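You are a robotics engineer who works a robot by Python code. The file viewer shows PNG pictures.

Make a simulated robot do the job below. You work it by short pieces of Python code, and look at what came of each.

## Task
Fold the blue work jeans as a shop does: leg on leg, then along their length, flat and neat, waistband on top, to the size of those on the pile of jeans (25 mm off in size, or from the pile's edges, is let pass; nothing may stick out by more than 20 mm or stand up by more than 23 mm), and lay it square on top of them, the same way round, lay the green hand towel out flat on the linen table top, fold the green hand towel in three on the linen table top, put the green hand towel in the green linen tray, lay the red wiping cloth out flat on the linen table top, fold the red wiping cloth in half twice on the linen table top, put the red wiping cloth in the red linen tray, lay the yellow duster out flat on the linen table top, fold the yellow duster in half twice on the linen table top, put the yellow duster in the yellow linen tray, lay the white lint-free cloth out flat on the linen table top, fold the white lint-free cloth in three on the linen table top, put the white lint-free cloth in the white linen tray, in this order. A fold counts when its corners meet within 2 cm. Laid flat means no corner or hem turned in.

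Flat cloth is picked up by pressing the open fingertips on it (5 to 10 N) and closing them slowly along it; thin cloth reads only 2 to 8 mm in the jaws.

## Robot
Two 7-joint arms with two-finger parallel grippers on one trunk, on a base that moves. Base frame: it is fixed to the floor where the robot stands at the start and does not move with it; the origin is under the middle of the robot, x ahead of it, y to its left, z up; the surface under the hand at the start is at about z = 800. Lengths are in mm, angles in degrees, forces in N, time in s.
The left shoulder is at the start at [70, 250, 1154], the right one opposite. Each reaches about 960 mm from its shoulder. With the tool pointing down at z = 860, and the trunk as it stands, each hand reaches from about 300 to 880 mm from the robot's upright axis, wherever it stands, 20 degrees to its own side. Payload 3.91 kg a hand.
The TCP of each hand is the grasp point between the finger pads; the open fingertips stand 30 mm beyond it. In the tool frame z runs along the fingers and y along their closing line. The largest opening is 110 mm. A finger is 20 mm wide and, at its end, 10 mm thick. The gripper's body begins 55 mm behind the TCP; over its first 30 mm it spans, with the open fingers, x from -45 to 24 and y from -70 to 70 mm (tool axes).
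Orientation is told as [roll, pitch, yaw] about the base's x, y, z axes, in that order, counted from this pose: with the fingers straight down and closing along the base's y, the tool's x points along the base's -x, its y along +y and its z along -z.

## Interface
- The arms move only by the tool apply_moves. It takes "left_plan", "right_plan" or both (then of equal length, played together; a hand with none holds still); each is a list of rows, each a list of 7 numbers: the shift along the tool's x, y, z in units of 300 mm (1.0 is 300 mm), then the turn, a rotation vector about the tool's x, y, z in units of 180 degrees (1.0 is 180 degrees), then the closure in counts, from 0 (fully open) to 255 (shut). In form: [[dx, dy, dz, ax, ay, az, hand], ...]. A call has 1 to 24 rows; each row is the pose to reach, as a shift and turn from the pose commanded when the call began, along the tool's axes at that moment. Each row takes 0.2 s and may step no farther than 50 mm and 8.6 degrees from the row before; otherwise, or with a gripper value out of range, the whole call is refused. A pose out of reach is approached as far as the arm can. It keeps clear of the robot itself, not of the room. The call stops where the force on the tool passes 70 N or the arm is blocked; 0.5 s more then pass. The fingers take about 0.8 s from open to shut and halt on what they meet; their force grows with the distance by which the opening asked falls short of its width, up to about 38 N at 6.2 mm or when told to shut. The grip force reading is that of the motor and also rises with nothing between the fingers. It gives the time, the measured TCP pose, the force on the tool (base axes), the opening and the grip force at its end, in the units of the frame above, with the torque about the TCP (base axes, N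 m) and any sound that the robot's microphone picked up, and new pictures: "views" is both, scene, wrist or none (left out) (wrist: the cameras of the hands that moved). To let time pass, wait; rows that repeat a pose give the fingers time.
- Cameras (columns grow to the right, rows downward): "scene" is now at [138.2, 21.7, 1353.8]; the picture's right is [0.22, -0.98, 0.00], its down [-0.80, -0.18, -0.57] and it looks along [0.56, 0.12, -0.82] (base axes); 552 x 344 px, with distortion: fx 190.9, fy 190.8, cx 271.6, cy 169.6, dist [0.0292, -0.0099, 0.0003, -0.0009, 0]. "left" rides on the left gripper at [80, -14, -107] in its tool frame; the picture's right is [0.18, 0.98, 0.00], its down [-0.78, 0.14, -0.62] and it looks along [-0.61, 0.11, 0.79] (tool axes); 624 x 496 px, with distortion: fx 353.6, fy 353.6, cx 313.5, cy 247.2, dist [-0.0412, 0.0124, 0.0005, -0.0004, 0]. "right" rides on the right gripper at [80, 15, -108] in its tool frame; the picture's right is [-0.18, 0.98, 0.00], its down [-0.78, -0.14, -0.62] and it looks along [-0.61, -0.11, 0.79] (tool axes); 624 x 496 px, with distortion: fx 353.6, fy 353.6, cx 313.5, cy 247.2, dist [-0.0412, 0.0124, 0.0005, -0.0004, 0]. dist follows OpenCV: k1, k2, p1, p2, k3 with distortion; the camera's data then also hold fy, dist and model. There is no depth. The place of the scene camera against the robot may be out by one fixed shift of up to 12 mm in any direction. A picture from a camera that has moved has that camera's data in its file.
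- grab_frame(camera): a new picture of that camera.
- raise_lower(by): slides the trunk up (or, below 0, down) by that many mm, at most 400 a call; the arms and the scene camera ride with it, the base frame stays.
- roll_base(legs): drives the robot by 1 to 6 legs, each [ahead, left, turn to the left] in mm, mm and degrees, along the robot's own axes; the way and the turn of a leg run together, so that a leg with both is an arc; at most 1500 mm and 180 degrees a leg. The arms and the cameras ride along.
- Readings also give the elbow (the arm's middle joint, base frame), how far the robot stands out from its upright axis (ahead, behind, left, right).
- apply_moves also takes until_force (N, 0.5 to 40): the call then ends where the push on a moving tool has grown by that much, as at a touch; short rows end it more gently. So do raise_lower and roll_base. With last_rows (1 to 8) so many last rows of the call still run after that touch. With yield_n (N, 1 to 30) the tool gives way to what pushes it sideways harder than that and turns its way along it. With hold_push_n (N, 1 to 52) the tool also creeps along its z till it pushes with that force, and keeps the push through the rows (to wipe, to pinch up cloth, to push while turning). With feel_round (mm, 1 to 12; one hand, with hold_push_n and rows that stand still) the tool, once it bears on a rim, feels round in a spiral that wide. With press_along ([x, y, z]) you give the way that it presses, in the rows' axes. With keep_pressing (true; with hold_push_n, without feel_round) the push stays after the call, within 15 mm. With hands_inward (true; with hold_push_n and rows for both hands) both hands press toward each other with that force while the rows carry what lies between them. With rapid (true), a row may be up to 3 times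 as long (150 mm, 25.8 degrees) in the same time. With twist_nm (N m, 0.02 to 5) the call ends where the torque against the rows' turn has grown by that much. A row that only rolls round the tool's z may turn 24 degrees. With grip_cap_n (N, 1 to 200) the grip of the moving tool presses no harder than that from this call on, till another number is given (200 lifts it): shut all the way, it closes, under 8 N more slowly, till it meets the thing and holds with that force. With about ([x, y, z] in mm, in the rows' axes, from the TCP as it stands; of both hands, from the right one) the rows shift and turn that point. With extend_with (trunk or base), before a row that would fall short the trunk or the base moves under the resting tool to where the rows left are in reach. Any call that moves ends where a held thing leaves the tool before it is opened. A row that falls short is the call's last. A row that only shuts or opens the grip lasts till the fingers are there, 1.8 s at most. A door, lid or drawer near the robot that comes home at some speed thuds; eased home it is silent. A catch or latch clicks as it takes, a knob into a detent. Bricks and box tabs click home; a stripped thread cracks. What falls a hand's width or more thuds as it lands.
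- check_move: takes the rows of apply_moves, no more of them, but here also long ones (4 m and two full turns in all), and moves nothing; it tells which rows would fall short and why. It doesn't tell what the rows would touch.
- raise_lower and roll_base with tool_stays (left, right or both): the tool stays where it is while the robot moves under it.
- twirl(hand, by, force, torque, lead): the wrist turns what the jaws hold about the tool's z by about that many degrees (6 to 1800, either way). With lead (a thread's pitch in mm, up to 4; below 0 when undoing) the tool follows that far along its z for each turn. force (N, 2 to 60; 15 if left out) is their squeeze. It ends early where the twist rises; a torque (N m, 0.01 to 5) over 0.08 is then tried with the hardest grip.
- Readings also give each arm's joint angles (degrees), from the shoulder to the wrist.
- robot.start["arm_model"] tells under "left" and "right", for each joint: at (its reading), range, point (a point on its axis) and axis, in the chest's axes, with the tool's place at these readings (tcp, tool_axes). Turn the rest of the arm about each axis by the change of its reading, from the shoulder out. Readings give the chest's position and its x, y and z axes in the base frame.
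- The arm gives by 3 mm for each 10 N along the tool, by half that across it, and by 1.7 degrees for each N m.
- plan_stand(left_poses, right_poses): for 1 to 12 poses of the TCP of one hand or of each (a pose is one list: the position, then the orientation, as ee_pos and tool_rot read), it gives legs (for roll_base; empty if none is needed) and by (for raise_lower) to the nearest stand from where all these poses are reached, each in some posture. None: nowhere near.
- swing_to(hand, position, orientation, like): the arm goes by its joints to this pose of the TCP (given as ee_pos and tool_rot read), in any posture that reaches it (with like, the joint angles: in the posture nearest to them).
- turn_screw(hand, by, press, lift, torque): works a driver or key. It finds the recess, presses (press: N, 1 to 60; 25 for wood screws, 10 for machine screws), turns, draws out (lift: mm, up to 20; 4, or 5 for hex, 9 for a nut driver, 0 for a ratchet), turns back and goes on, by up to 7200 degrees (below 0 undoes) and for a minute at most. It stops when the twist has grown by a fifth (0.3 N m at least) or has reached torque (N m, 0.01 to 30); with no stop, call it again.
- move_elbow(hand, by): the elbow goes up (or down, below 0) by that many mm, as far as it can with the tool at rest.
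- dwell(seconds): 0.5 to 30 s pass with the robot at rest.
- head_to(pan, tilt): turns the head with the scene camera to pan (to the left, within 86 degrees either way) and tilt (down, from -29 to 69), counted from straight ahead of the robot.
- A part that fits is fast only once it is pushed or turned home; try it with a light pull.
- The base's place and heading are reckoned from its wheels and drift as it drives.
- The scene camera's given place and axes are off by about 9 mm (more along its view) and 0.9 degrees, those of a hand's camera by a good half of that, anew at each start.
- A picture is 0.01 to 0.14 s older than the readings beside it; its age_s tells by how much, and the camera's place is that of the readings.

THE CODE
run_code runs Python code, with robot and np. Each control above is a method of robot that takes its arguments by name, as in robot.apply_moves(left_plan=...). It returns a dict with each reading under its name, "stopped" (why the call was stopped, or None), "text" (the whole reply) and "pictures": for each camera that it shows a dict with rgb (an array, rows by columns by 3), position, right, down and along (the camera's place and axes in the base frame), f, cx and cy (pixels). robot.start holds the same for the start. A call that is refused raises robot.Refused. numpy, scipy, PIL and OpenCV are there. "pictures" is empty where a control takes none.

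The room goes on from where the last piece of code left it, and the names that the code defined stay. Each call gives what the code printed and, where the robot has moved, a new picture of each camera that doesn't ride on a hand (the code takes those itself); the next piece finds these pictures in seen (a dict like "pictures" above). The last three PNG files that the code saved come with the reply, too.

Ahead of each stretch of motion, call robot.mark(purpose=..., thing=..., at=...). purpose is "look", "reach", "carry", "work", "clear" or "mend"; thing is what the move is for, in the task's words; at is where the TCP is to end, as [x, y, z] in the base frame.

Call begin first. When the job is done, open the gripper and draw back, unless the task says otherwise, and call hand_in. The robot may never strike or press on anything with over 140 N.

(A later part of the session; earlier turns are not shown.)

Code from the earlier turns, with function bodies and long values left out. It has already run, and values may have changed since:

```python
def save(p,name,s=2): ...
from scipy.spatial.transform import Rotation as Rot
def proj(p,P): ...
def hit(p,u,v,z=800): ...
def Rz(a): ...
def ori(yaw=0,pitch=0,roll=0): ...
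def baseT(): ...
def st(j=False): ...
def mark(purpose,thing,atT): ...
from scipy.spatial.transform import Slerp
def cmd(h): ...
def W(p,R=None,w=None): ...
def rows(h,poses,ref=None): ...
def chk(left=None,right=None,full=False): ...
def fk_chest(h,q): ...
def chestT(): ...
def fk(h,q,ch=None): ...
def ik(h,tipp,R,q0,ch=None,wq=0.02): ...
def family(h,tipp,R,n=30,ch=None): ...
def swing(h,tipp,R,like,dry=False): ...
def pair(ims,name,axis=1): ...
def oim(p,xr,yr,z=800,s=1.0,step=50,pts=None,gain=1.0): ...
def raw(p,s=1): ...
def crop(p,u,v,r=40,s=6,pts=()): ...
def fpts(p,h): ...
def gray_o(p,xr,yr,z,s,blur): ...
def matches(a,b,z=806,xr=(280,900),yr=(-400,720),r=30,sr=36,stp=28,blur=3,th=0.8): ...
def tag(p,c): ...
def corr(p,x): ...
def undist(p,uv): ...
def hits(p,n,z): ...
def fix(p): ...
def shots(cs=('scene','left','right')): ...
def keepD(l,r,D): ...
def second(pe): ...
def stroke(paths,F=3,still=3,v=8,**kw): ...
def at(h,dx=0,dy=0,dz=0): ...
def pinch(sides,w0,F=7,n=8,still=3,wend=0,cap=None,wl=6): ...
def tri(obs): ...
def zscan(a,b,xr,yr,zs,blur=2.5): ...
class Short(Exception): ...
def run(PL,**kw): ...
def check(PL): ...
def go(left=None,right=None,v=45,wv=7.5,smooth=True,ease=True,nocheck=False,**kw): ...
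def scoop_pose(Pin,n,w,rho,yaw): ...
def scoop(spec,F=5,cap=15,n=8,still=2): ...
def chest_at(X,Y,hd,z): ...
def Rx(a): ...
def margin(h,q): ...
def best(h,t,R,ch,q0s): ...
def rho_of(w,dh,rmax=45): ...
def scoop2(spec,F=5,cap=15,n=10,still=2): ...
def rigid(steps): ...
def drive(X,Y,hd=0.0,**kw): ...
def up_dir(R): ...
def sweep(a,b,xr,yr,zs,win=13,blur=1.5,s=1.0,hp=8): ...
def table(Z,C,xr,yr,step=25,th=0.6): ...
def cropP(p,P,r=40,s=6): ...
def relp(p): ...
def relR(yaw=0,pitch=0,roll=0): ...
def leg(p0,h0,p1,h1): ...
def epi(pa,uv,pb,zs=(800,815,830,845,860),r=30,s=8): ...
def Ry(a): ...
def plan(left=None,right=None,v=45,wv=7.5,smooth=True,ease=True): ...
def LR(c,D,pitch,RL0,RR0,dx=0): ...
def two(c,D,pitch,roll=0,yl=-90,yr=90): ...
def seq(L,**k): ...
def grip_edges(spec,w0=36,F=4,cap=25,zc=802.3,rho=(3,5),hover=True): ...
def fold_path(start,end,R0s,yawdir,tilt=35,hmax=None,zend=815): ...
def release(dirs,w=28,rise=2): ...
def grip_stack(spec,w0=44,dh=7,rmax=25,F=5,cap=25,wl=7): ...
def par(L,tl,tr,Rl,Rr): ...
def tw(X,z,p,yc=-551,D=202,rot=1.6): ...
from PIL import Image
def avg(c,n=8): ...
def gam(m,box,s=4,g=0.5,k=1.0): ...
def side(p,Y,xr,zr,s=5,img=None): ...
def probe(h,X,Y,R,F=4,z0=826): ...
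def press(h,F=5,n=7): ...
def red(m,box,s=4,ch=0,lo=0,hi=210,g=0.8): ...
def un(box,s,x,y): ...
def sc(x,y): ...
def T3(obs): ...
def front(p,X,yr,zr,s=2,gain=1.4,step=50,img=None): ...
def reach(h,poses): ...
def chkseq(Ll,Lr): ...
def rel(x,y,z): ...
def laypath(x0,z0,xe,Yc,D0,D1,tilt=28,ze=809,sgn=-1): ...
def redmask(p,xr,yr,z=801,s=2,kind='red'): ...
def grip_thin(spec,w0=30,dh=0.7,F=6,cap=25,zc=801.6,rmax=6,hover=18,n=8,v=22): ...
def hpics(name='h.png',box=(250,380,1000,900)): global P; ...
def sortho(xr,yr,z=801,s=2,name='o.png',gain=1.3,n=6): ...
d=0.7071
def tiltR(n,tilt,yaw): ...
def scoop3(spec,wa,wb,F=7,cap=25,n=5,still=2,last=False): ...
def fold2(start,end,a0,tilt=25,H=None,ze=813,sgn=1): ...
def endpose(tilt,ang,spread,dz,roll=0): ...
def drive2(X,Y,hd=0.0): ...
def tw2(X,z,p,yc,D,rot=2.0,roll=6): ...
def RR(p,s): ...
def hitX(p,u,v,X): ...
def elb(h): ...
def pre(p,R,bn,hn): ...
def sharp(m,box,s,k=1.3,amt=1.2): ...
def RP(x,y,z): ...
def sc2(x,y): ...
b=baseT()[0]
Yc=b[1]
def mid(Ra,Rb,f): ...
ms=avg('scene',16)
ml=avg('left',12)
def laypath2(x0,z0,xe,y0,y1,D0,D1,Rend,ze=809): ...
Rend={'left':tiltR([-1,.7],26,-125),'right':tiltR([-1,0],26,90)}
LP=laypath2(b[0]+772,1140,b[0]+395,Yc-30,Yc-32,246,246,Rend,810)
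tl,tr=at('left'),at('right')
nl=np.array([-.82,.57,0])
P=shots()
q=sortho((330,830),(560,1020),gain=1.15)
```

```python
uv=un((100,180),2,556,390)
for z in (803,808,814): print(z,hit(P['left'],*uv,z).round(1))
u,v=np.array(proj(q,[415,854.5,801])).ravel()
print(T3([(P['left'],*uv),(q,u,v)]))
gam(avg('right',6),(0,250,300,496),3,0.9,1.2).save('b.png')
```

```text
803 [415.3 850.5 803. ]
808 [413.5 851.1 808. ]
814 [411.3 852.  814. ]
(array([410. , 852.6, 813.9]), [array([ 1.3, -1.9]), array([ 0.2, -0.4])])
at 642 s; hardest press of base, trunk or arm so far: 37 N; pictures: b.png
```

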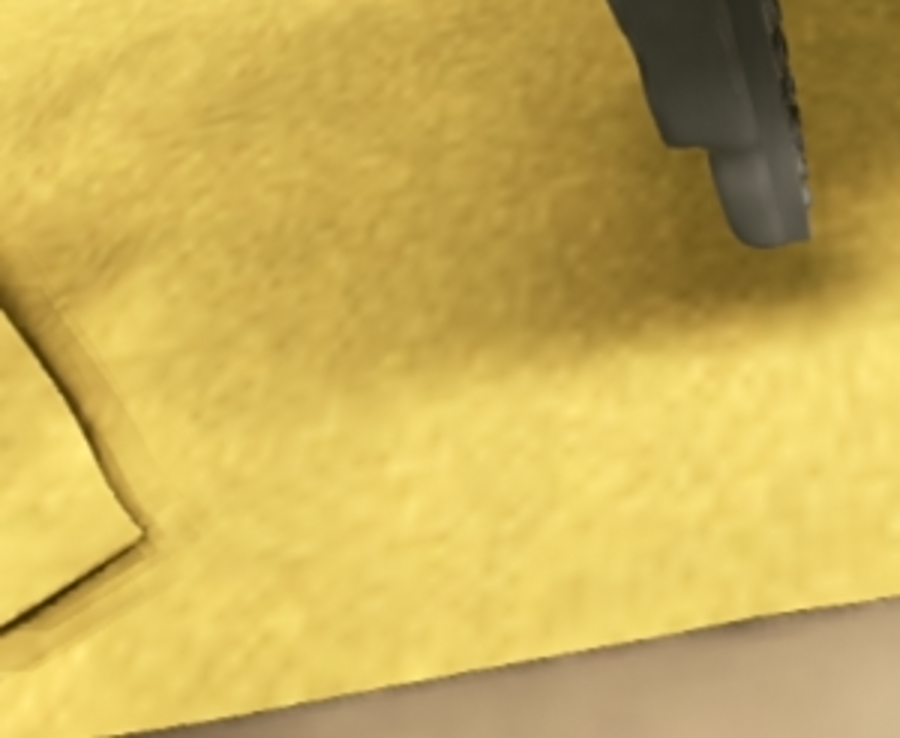

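```python
Xc,res=T3([(P['left'],*uv),(P['right'],*un((0,250),3,146,533))]); print(Xc,res)
nG=np.array([-.34,-.94]); specG={'left':(nG,0.0,4,-20)}
t,R=scoop_pose(np.r_[Xc[:2]-nG*26,803.2],nG,40,0,-20)
mark('reach','yellow duster',[421,877,833])
go([W(t+[0,0,26],R,40),W(t+[0,0,0.6],R,40)],None,v=24)
scoop3(specG,40,0,n=10,last=True,F=5); st()
gam(avg('left',4),(130,220,480,420),3,0.9,1.2).save('a.png')
```

```text
[416.1 850.6 804.3] [array([-0.2,  2.1]), array([ 0. , -2.2])]
L tip [424.7 873.6 801.8] ypr [-20.1  -0.1   0.2] F [ 0.7 -0.5  4.5] w 1.9 gf 23.0 
R tip [418.8 678.8 890.5] ypr [0.1 0.2 5.3] F [ 0.3  0.4 -0.7] w 31.1 gf 0.1 
["left joints allow a turn about the tool's z of: [250.0, -110.0]", 'hardest press of base, trunk or arm so far: 37 N', 'stops so far: 1']
at 647 s; hardest press of base, trunk or arm so far: 37 N; pictures: scene, a.png
```

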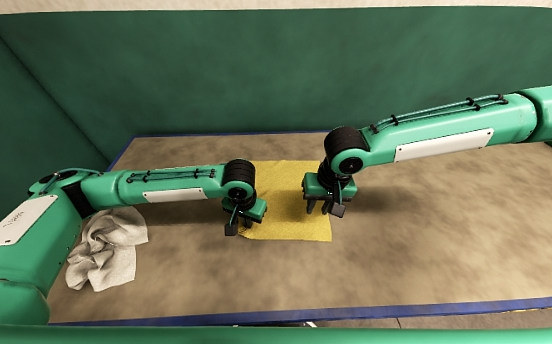

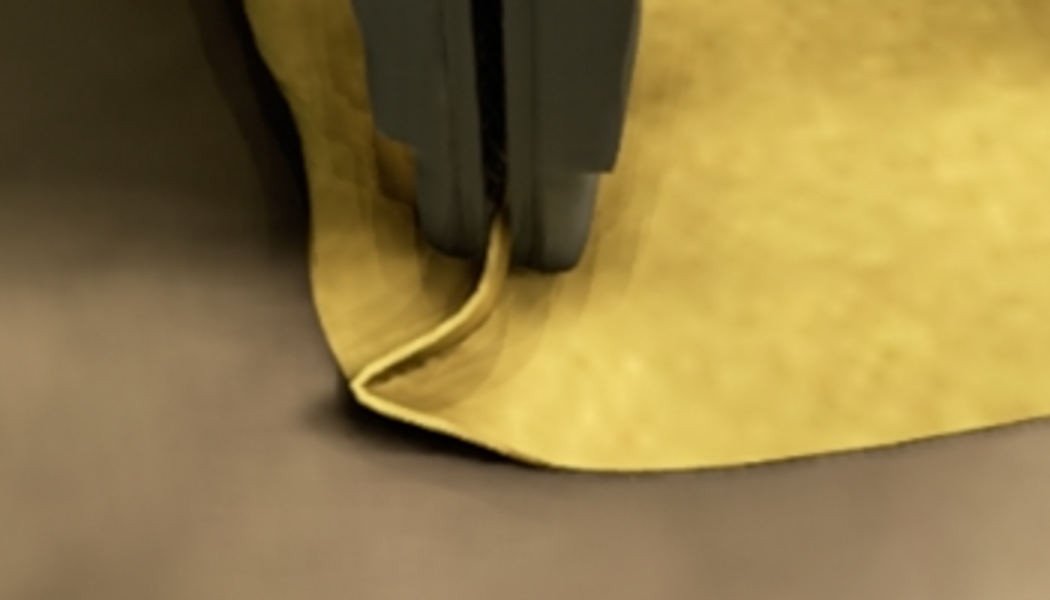

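```python
mark('work','yellow duster',[396,944,838])
nE=np.array([-d,d,0])
go([W([422,880,818],ori(-10,0,0)),W([411,905,830],tiltR([-.3,1],10,15)),W([400,932,820],tiltR(nE,22,38)),W([395,945,808],tiltR(nE,26,45))],[W([470,710,895],ori(0,0,3),34),W([530,760,895],ori(-10,0,0),36),W([590,810,895],ori(-20,0,0),40),W([640,850,890],ori(-30,0,0),42)],v=20,wv=8); st()
mark('clear','yellow duster',[390,950,890])
tl=at('left')
go([W(tl+nE*3+[0,0,4],tiltR(nE,22,45),14),W(tl+nE*9+[0,0,8],tiltR(nE,17,45),26),W(tl+nE*14+[0,0,28],tiltR(nE,8,45),36),W([392,948,858],ori(45,0,0),42)],None,v=12,ease=False); st()
P=shots()
pair([oim(P['left'],(350,450),(890,990),801,5,gain=1.3,step=10),oim(P['right'],(660,760),(880,980),801,5,gain=1.3,step=10)],'o2.png')
gam(avg('left',4),(100,180,560,496),2,0.9,1.2).save('a.png')
q=sortho((330,830),(560,1020),gain=1.15)
```

```text
L tip [393.3 946.1 807.5] ypr [ 45.2   0.1 -26. ] F [-0.3 -0.4  0. ] w 1.8 gf 23.1 
R tip [640.6 852.9 888.8] ypr [-29.8  -0.2  -0.3] F [-0.4 -0.1 -0.4] w 42.0 gf 0.1 
["left joints allow a turn about the tool's z of: [340.0, -100.0]", "right joints allow a turn about the tool's z of: [80.0, -260.0]", 'hardest press of base, trunk or arm so far: 37 N', 'stops so far: 1']
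L tip [393.8 947.6 857.7] ypr [45.4  0.1 -0.1] F [ 0.8  0.6 -0.3] w 41.6 gf 0.1 
R tip [640.5 852.8 888.6] ypr [-29.7  -0.2  -0.3] F [-0.  -0.1 -0.1] w 42.0 gf 0.1 
["left joints allow a turn about the tool's z of: [300.0, -40.0]", 'hardest press of base, trunk or arm so far: 37 N', 'stops so far: 1']
at 653 s; hardest press of base, trunk or arm so far: 37 N; pictures: scene, o2.png, a.png, o.png
```

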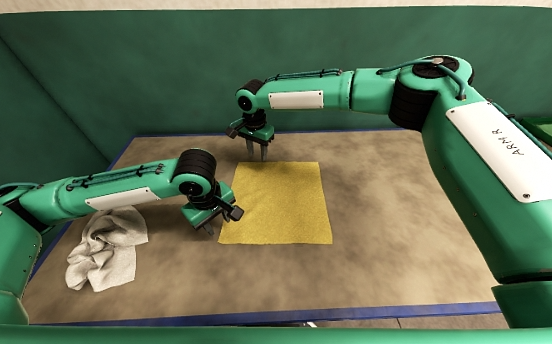

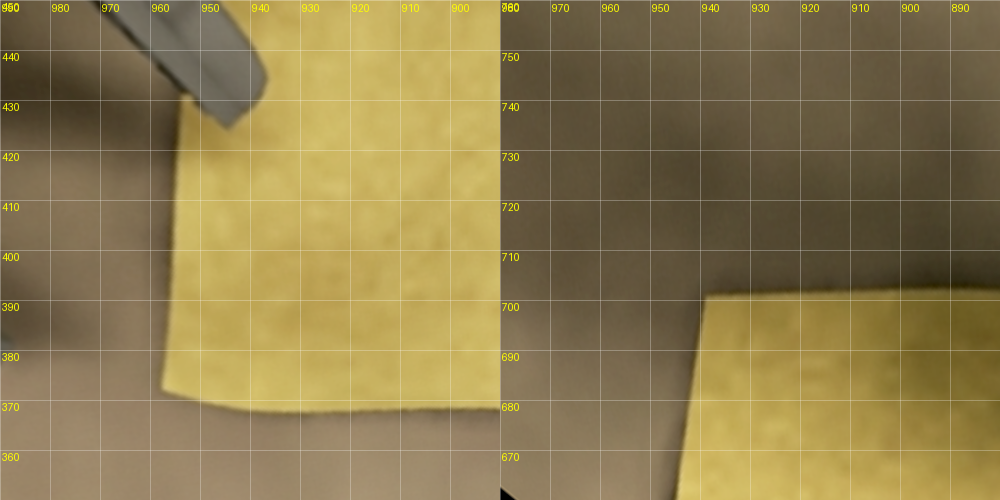

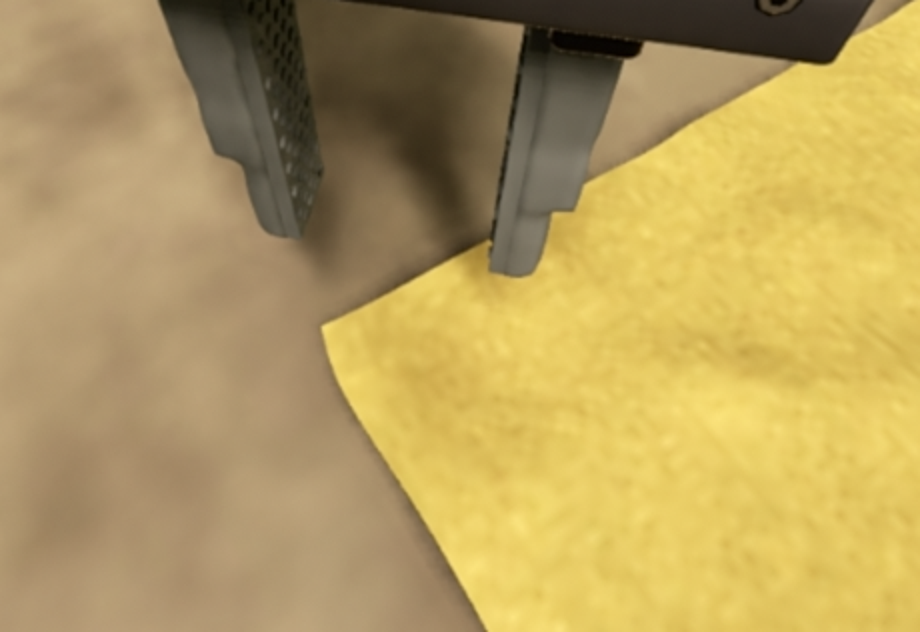

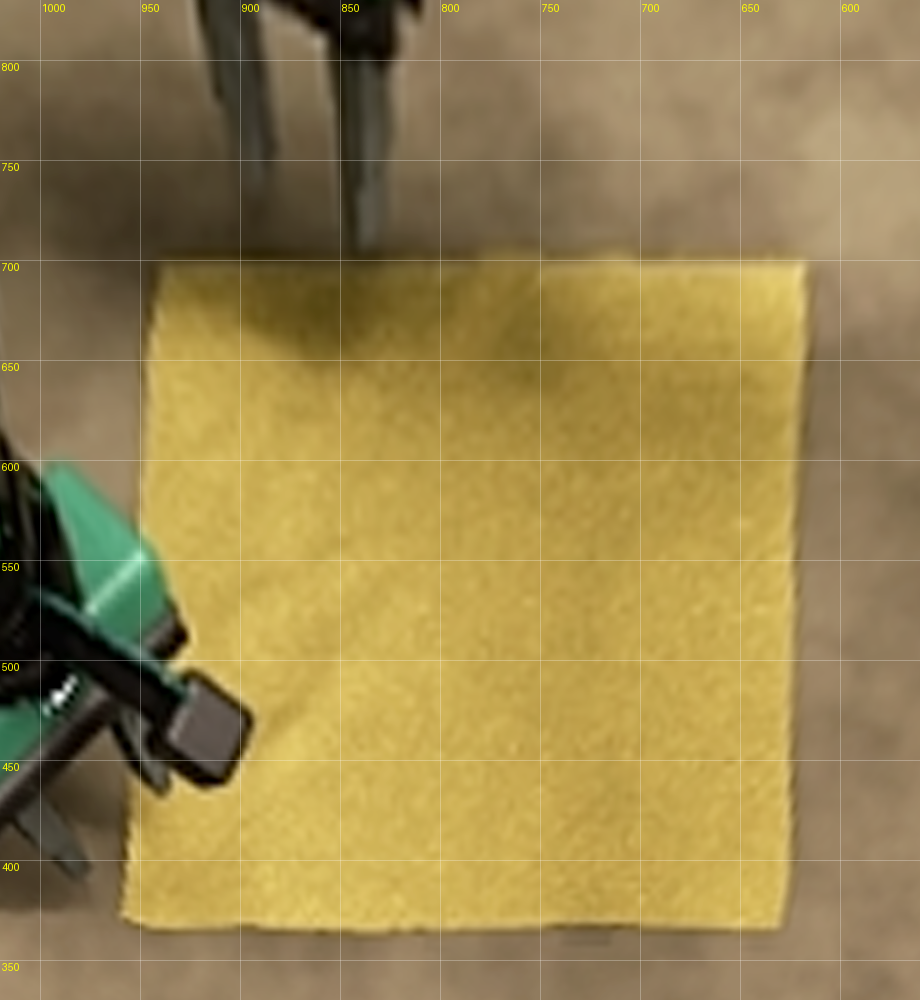

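```python
nL=np.array([-d,d]); nF=np.array([.74,.67])
spec={'left':(nL,0.8,6,45),'right':(nF,0.8,6,-48)}
pins={'left':np.array([369,956.5])-nL*31,'right':np.array([701,939])-nF*33}
T={h:scoop_pose(np.r_[pins[h],801.8],s[0],44,rho_of(44,s[1],s[2]),s[3]) for h,s in spec.items()}
mark('reach','yellow duster',[677,917,832])
go(**{h:[W(t+[0,0,24],R,44),W(t+[0,0,0.6],R,44)] for h,(t,R) in T.items()},v=26)
scoop3(spec,44,0,n=10,last=True,F=7); st()
pair([gam(avg('left',4),(150,220,470,420),2,0.8,1.3),gam(avg('right',4),(150,220,470,420),2,0.8,1.3)],'h.png')
```

```text
L tip [388.2 936.3 801.6] ypr [44.9 -0.1 -5. ] F [0.3 1.3 6.3] w 1.7 gf 23.4 
R tip [678.1 917.6 801.5] ypr [-48.1   0.1  -4.9] F [0.1 0.2 6.2] w 2.2 gf 24.3 
["left joints allow a turn about the tool's z of: [320.0, -50.0]", "right joints allow a turn about the tool's z of: [70.0, -270.0]", 'hardest press of base, trunk or arm so far: 37 N', 'stops so far: 1']
at 659 s; hardest press of base, trunk or arm so far: 37 N; pictures: scene, h.png
```

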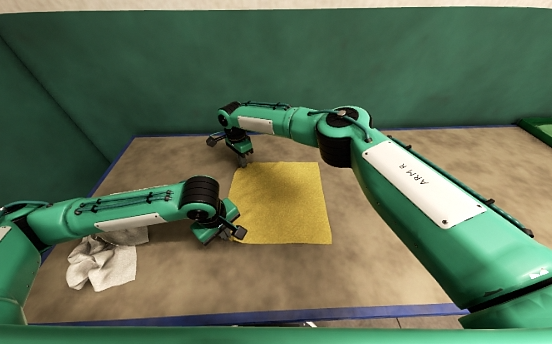

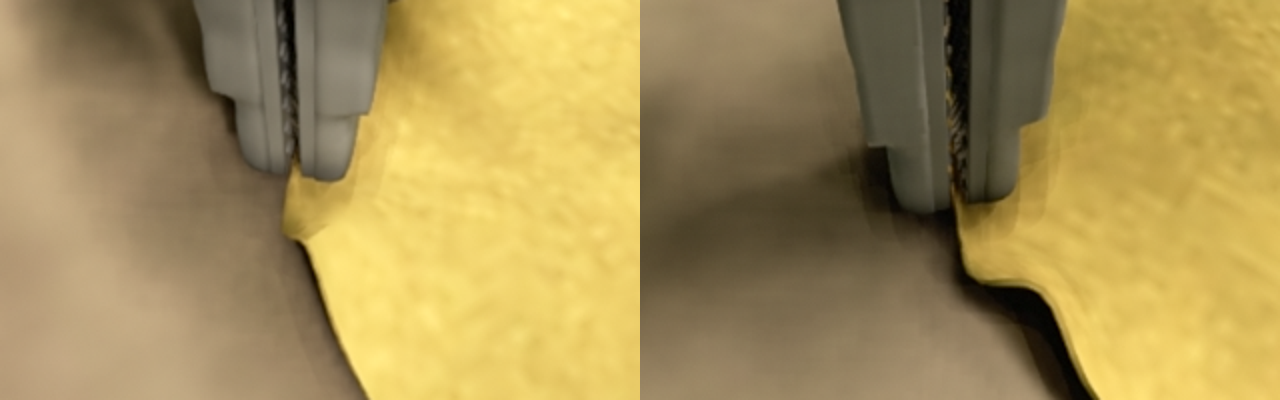

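```python
mark('work','yellow duster',[683,633,840])
go([W([387,937,825],ori(38,0,0)),W([385,912,870],ori(22,-4,0)),W([385,850,910],ori(8,-6,4))],[W([680,920,825],ori(-40,0,0)),W([681,898,870],ori(-22,0,0)),W([681,838,910],ori(-8,2,4))],v=26)
drive(4,700,0); print(baseT()); st(True)
q=sortho((330,830),(560,1020),gain=1.15)
```

```text
(array([ -1.2810161 , 697.25496699]), 0.0, array([   6.9591358 ,  696.67196042, 1143.7       ]), np.float64(0.11665490487613438))
L tip [381.6 753.6 908.9] ypr [ 8.3 -5.6  3.9] F [0.2 0.2 0.2] w 1.7 gf 23.0 [ 85  25 -88 131  83 -99 114]
R tip [678.9 744.3 907.7] ypr [-7.5  2.   4.1] F [ 0.9 -0.1 -0.1] w 1.8 gf 23.4 [  96    6 -102   65  104  -79   65]
['hardest press of base, trunk or arm so far: 37 N', 'stops so far: 1']
at 663 s; hardest press of base, trunk or arm so far: 37 N; pictures: scene, o.png
```

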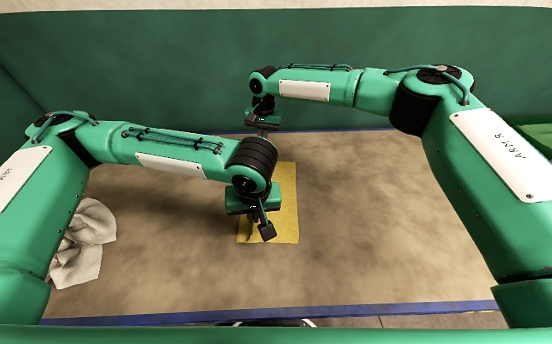

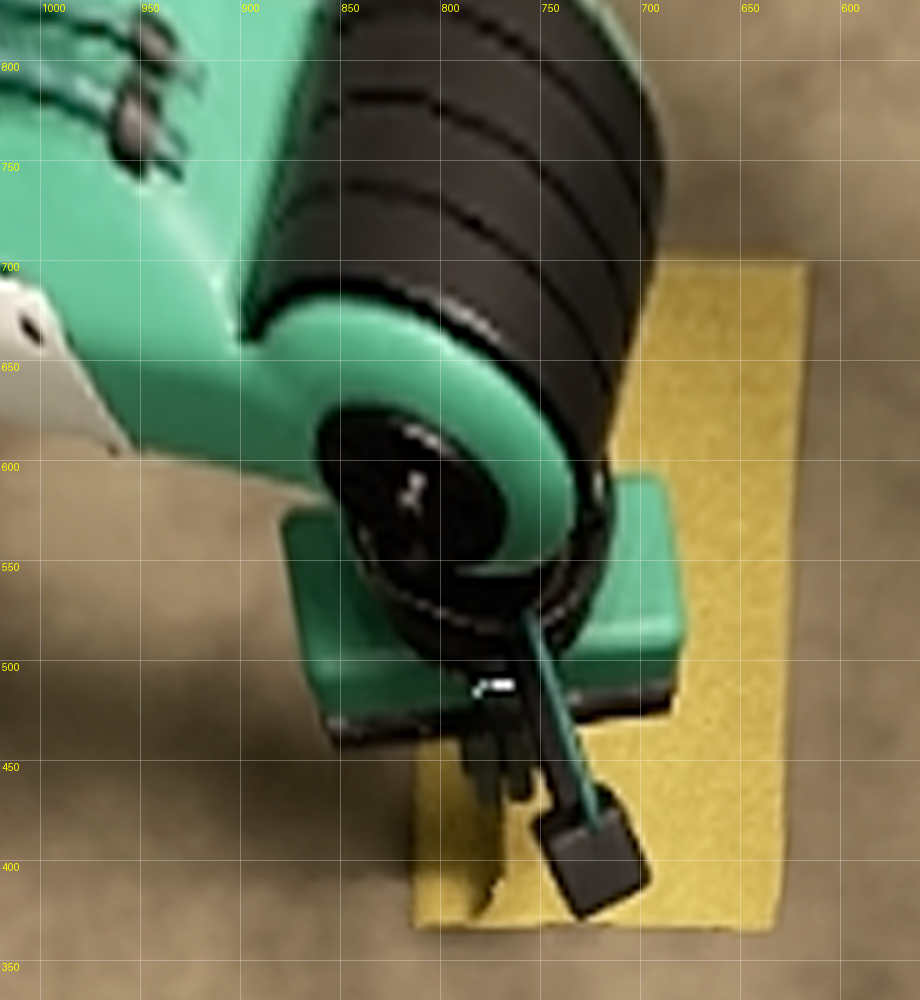

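```python
Ll=[W([382,715,890],tiltR([-.3,-1],10,-12)),W([382,672,846],tiltR([-.7,-1],18,-30)),W([382,651,822],tiltR([-1,-1],25,-43)),W([381,646,811],tiltR([-1,-1],27,-45))]
Lr=[W([680,702,890],tiltR([.3,-1],10,12)),W([681,658,846],tiltR([.7,-1],18,30)),W([681,637,822],tiltR([1,-1],25,43)),W([682,632,811],tiltR([1,-1],27,45))]
go(Ll,Lr,v=22); st(True); print(elb('left'),elb('right'))
pair([gam(avg('left',4),(50,130,470,496),2,0.8,1.2),gam(avg('right',4),(50,130,470,496),2,0.8,1.2)],'h.png')
```

```text
L tip [381.3 646.2 810. ] ypr [-44.9   0.1  27. ] F [-0.5 -0.   0.4] w 1.7 gf 22.8 [  87   -5 -109  113   73 -100   76]
R tip [683.2 633.3 811.3] ypr [44.9  0.1 26.8] F [ 0.2 -0.4  0. ] w 1.8 gf 23.1 [ 80  18 -93  56 112 -84  -9]
["left joints allow a turn about the tool's z of: [250.0, -100.0]", "right joints allow a turn about the tool's z of: [190.0, -160.0]", 'hardest press of base, trunk or arm so far: 37 N', 'stops so far: 1']
[ 467.92477626  891.96733211 1112.02886861] [ 455.28831103  344.48646488 1072.73212777]
at 666 s; hardest press of base, trunk or arm so far: 37 N; pictures: scene, h.png
```

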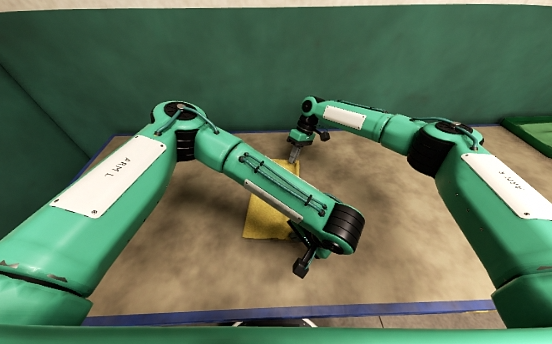

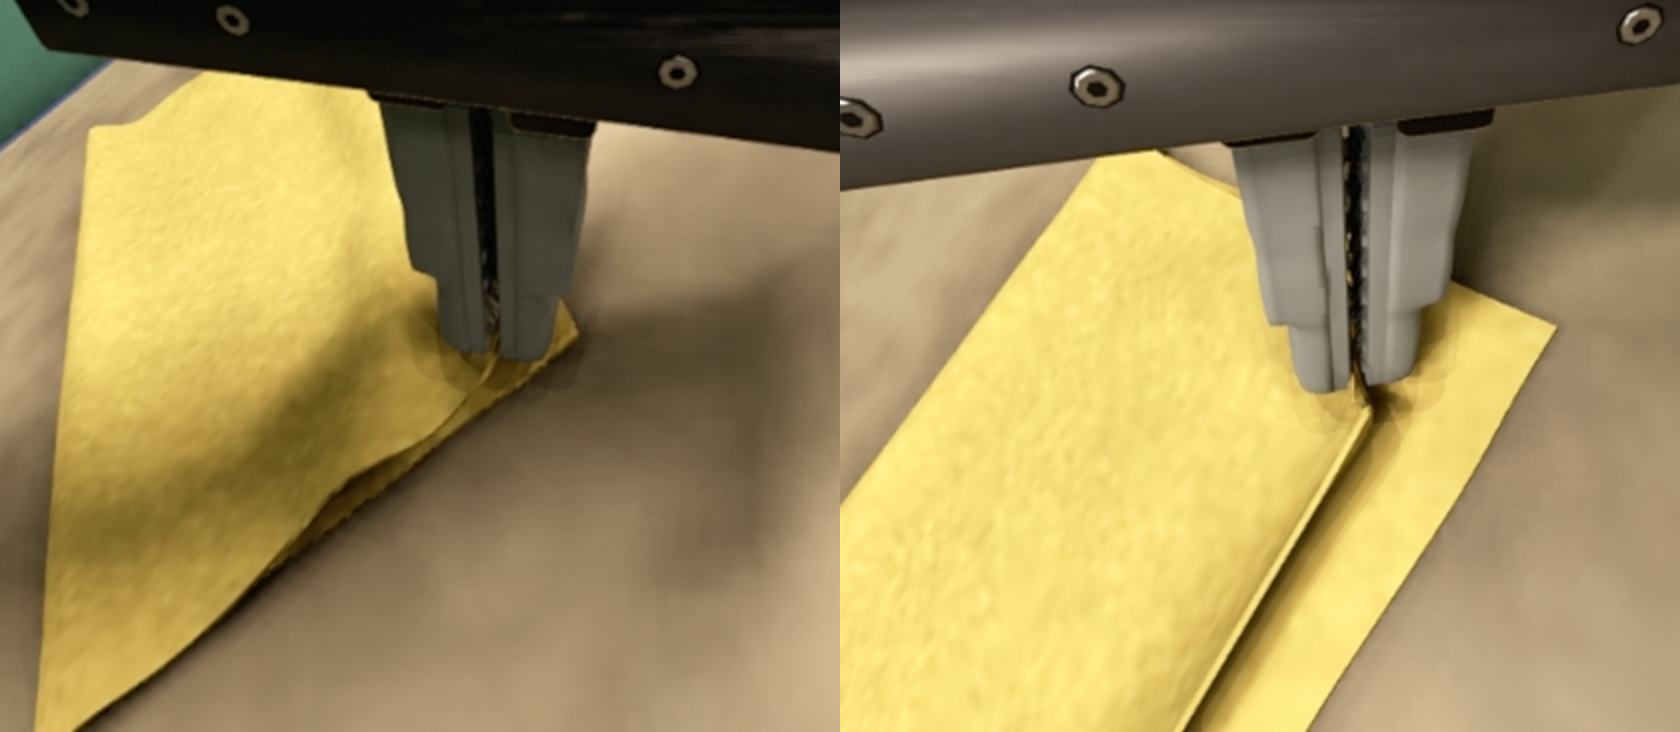

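```python
P=shots()
pair([oim(P['left'],(340,460),(590,700),802,5,gain=1.3,step=10),oim(P['right'],(610,730),(580,690),802,5,gain=1.2,step=10)],'o2.png')
q=sortho((330,830),(560,1020),gain=1.15); print(baseT())
```

```text
(array([ -1.34101702, 697.47037333]), 0.0, array([   5.9175077 ,  697.07817575, 1139.1       ]), np.float64(0.1391422972950343))
at 666 s; hardest press of base, trunk or arm so far: 37 N; pictures: o2.png, o.png
```

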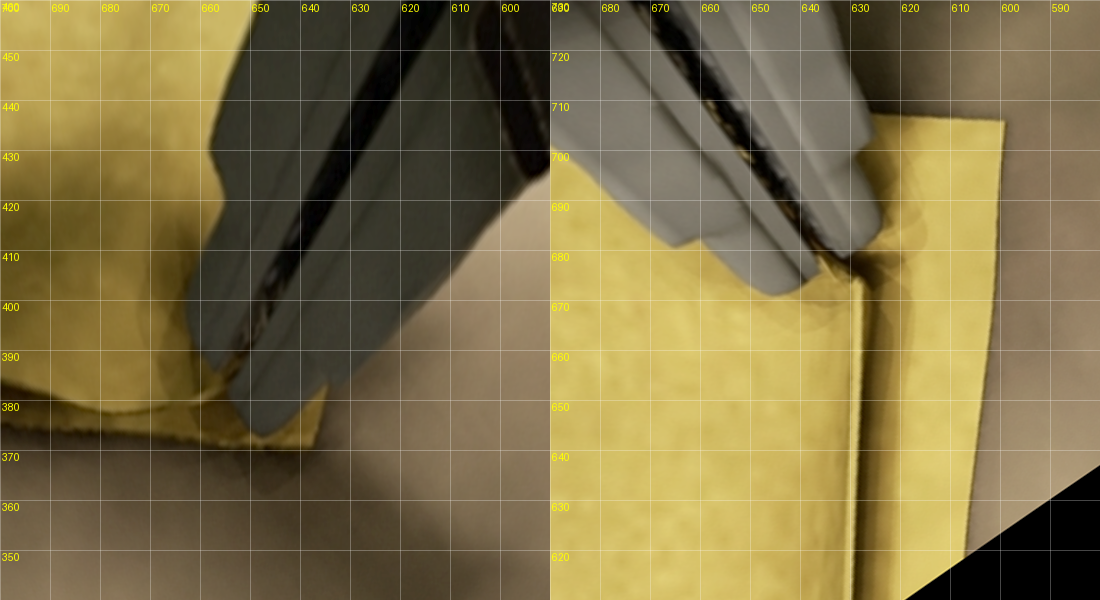

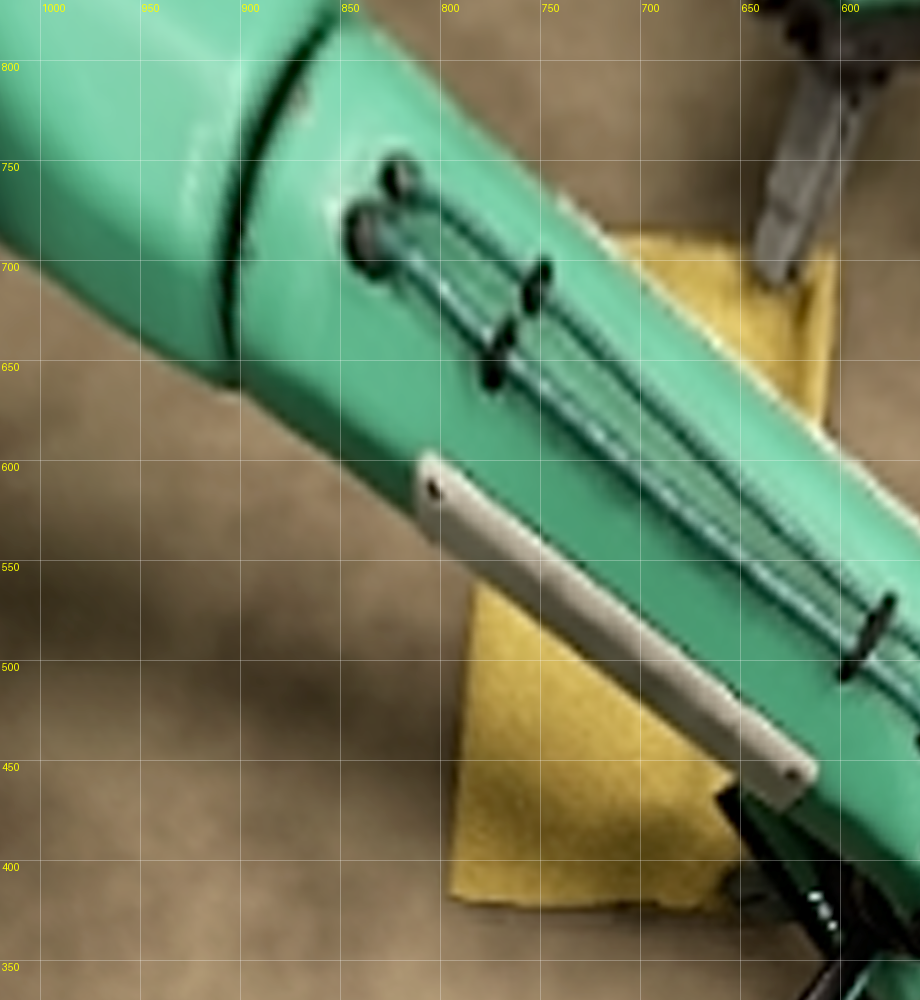

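```python
u_=np.array([-.112,-.993,0]); Rz6=Rz(-6.4)
def arc(end,R,angs,hand):
    f=np.r_[end,802]-u_*R; out=[]
    for a,k in angs:
        a_=np.radians(a); p=f+u_*(R-k)*np.cos(a_)+[0,0,(R-k)*np.sin(a_)]
        g=1-a/90; s=-1 if hand=='left' else 1
        out.append(W(p,Rz6@tiltR([s*g,-1],4+23*g,s*45*g)))
    return out
up=[(18,8),(40,9),(62,7),(84,3)]; dn=[(62,5),(40,4),(20,2),(8,0),(3.6,0)]
mark('mend','yellow duster',[690,618,840])
go(arc([388,651],147,up,'left'),arc([690,618],144,up,'right'),v=26)
P=shots(); pair([oim(P['left'],(340,460),(590,850),802,3,gain=1.3,step=20),oim(P['right'],(610,730),(580,840),802,3,gain=1.2,step=20)],'o2.png')
q=sortho((330,830),(560,1020),gain=1.15)
```

```text
at 670 s; hardest press of base, trunk or arm so far: 37 N; pictures: scene, o2.png, o.png
```

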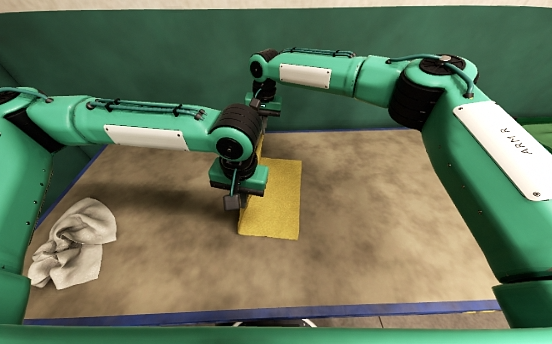

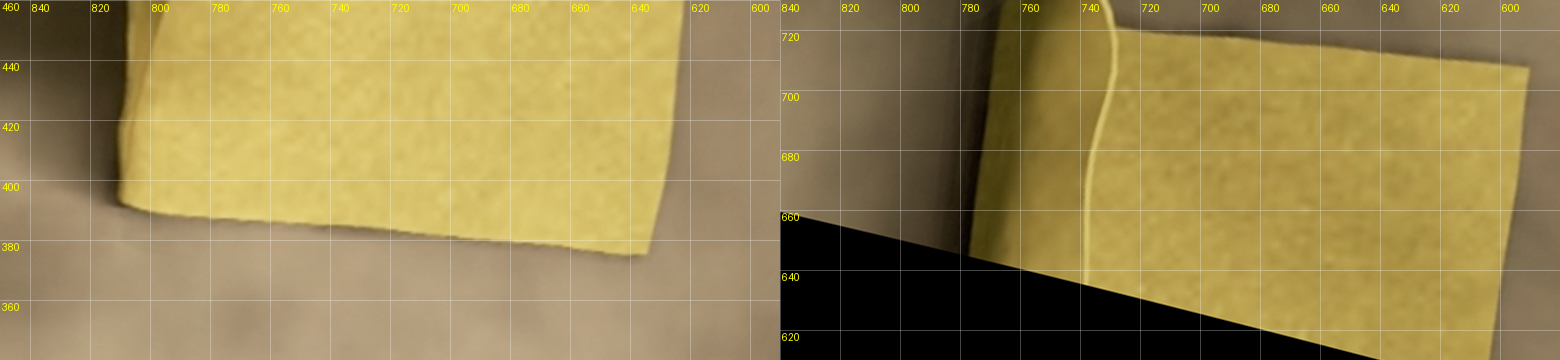

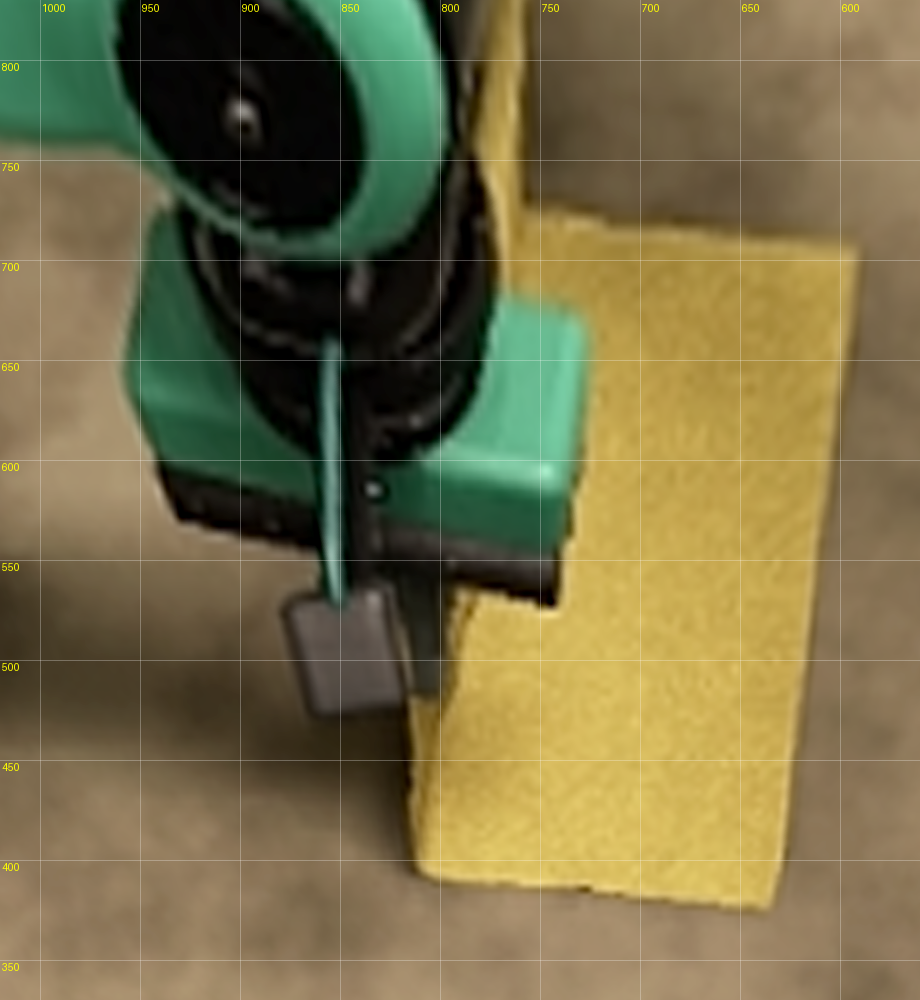

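```python
u_=np.array([-.131,-.991,0]); Rz6=Rz(-7.5)
def slant(end,R,hand,pts):
    f=np.r_[end,802]-u_*R; out=[]
    for fx,hh in pts:
        s=-1 if hand=='left' else 1; g=min(1,max(0,fx*1.08))
        out.append(W(f+u_*R*fx+[0,0,hh],Rz6@tiltR([s*g,-1],4+23*g,s*45*g)))
    return out
pts=[(0.12,147),(0.3,122),(0.55,83),(0.8,43),(0.95,19),(1.0,9)]
go(slant([392.4,647.5],147,'left',pts),slant([692.9,609.3],144,'right',pts),v=18); st()
P=shots()
pair([oim(P['left'],(340,460),(590,700),802,5,gain=1.3,step=10),oim(P['right'],(610,730),(570,680),802,5,gain=1.2,step=10)],'o2.png')
pair([gam(avg('left',4),(50,130,470,496),2,0.8,1.2),gam(avg('right',4),(50,130,470,496),2,0.8,1.2)],'h.png')
```

```text
L tip [392.6 647.6 810. ] ypr [-52.2  -0.2  26.9] F [ 0.3 -0.5  0.5] w 1.7 gf 22.8 
R tip [692.1 609.4 812.4] ypr [37.4  0.  26.8] F [0.4 0.2 0.3] w 1.9 gf 23.0 
["left joints allow a turn about the tool's z of: [240.0, -110.0]", "right joints allow a turn about the tool's z of: [190.0, -170.0]", 'hardest press of base, trunk or arm so far: 37 N', 'stops so far: 1']
at 674 s; hardest press of base, trunk or arm so far: 37 N; pictures: scene, o2.png, h.png
```

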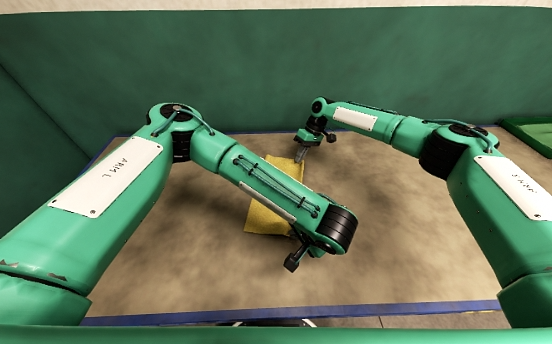

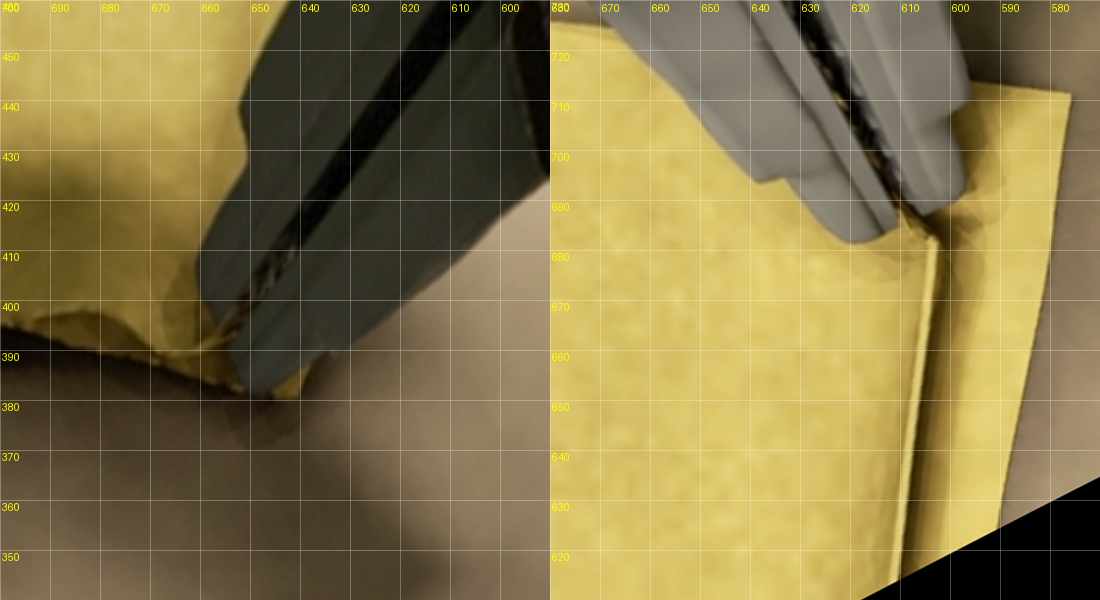

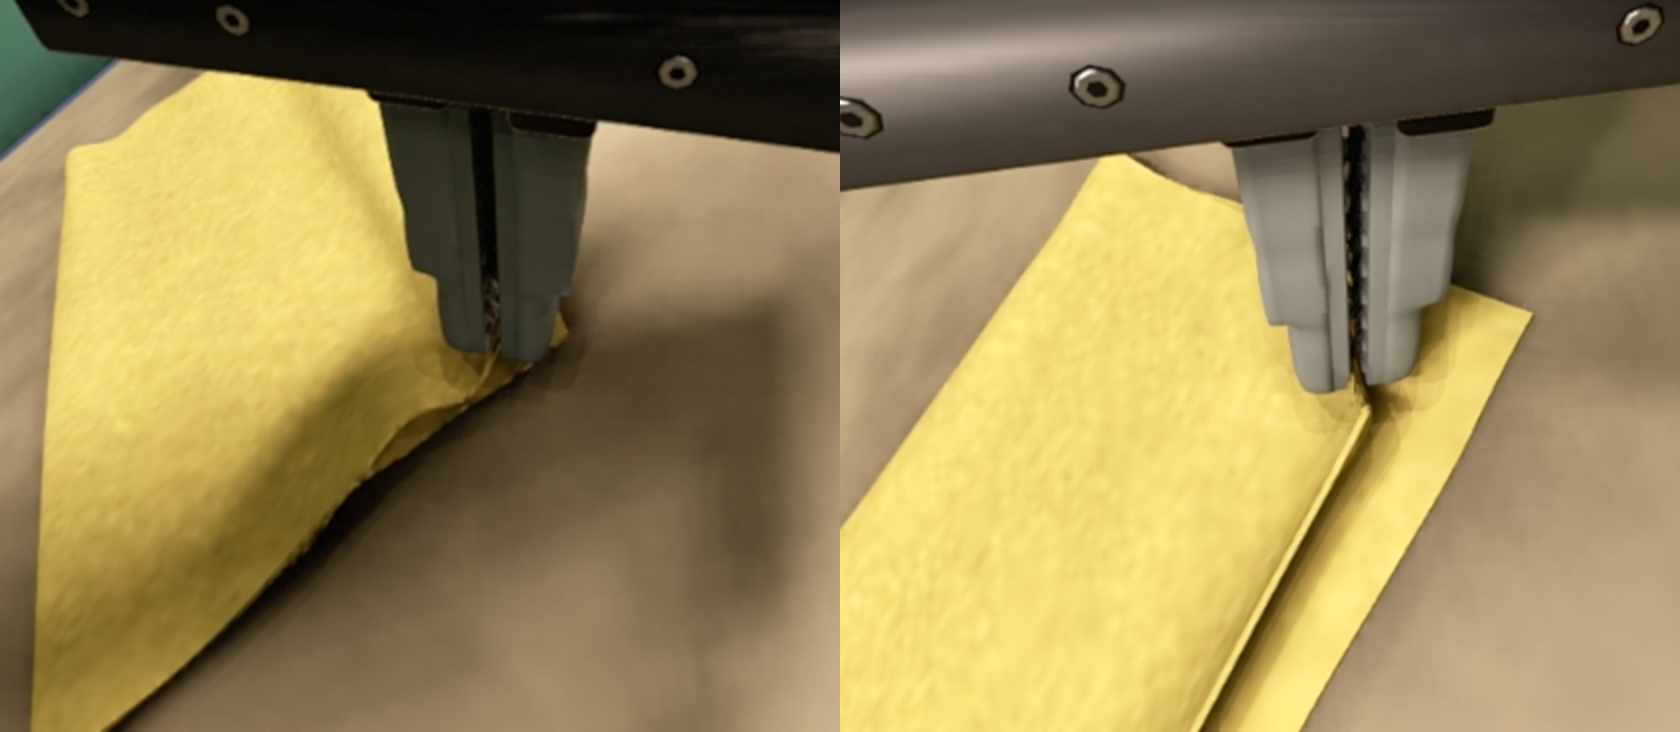

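```python
st(True); print(baseT())
P=shots()
q=sortho((300,800),(520,900),z=802,s=2)
pair([raw(P['left'],1.5).rotate(180),raw(P['right'],1.5).rotate(180)],'h.png')
save(P['scene'],'s.png',2)
```

```text
L tip [392.6 647.6 810. ] ypr [-52.2  -0.2  26.9] F [ 0.3 -0.5  0.5] w 1.7 gf 22.8 [  86   -4 -110  114   68  -99   68]
R tip [692.1 609.4 812.4] ypr [37.4  0.  26.8] F [0.4 0.2 0.3] w 1.9 gf 23.0 [ 80  21 -93  58 112 -81  -4]
["left joints allow a turn about the tool's z of: [240.0, -110.0]", "right joints allow a turn about the tool's z of: [190.0, -170.0]", 'hardest press of base, trunk or arm so far: 37 N', 'stops so far: 1']
(array([ -1.36009792, 697.37221061]), 0.0, array([   8.09892662,  696.24666418, 1143.9       ]), np.float64(0.1391422972950343))
at 674 s; hardest press of base, trunk or arm so far: 37 N; pictures: o.png, h.png, s.png
```

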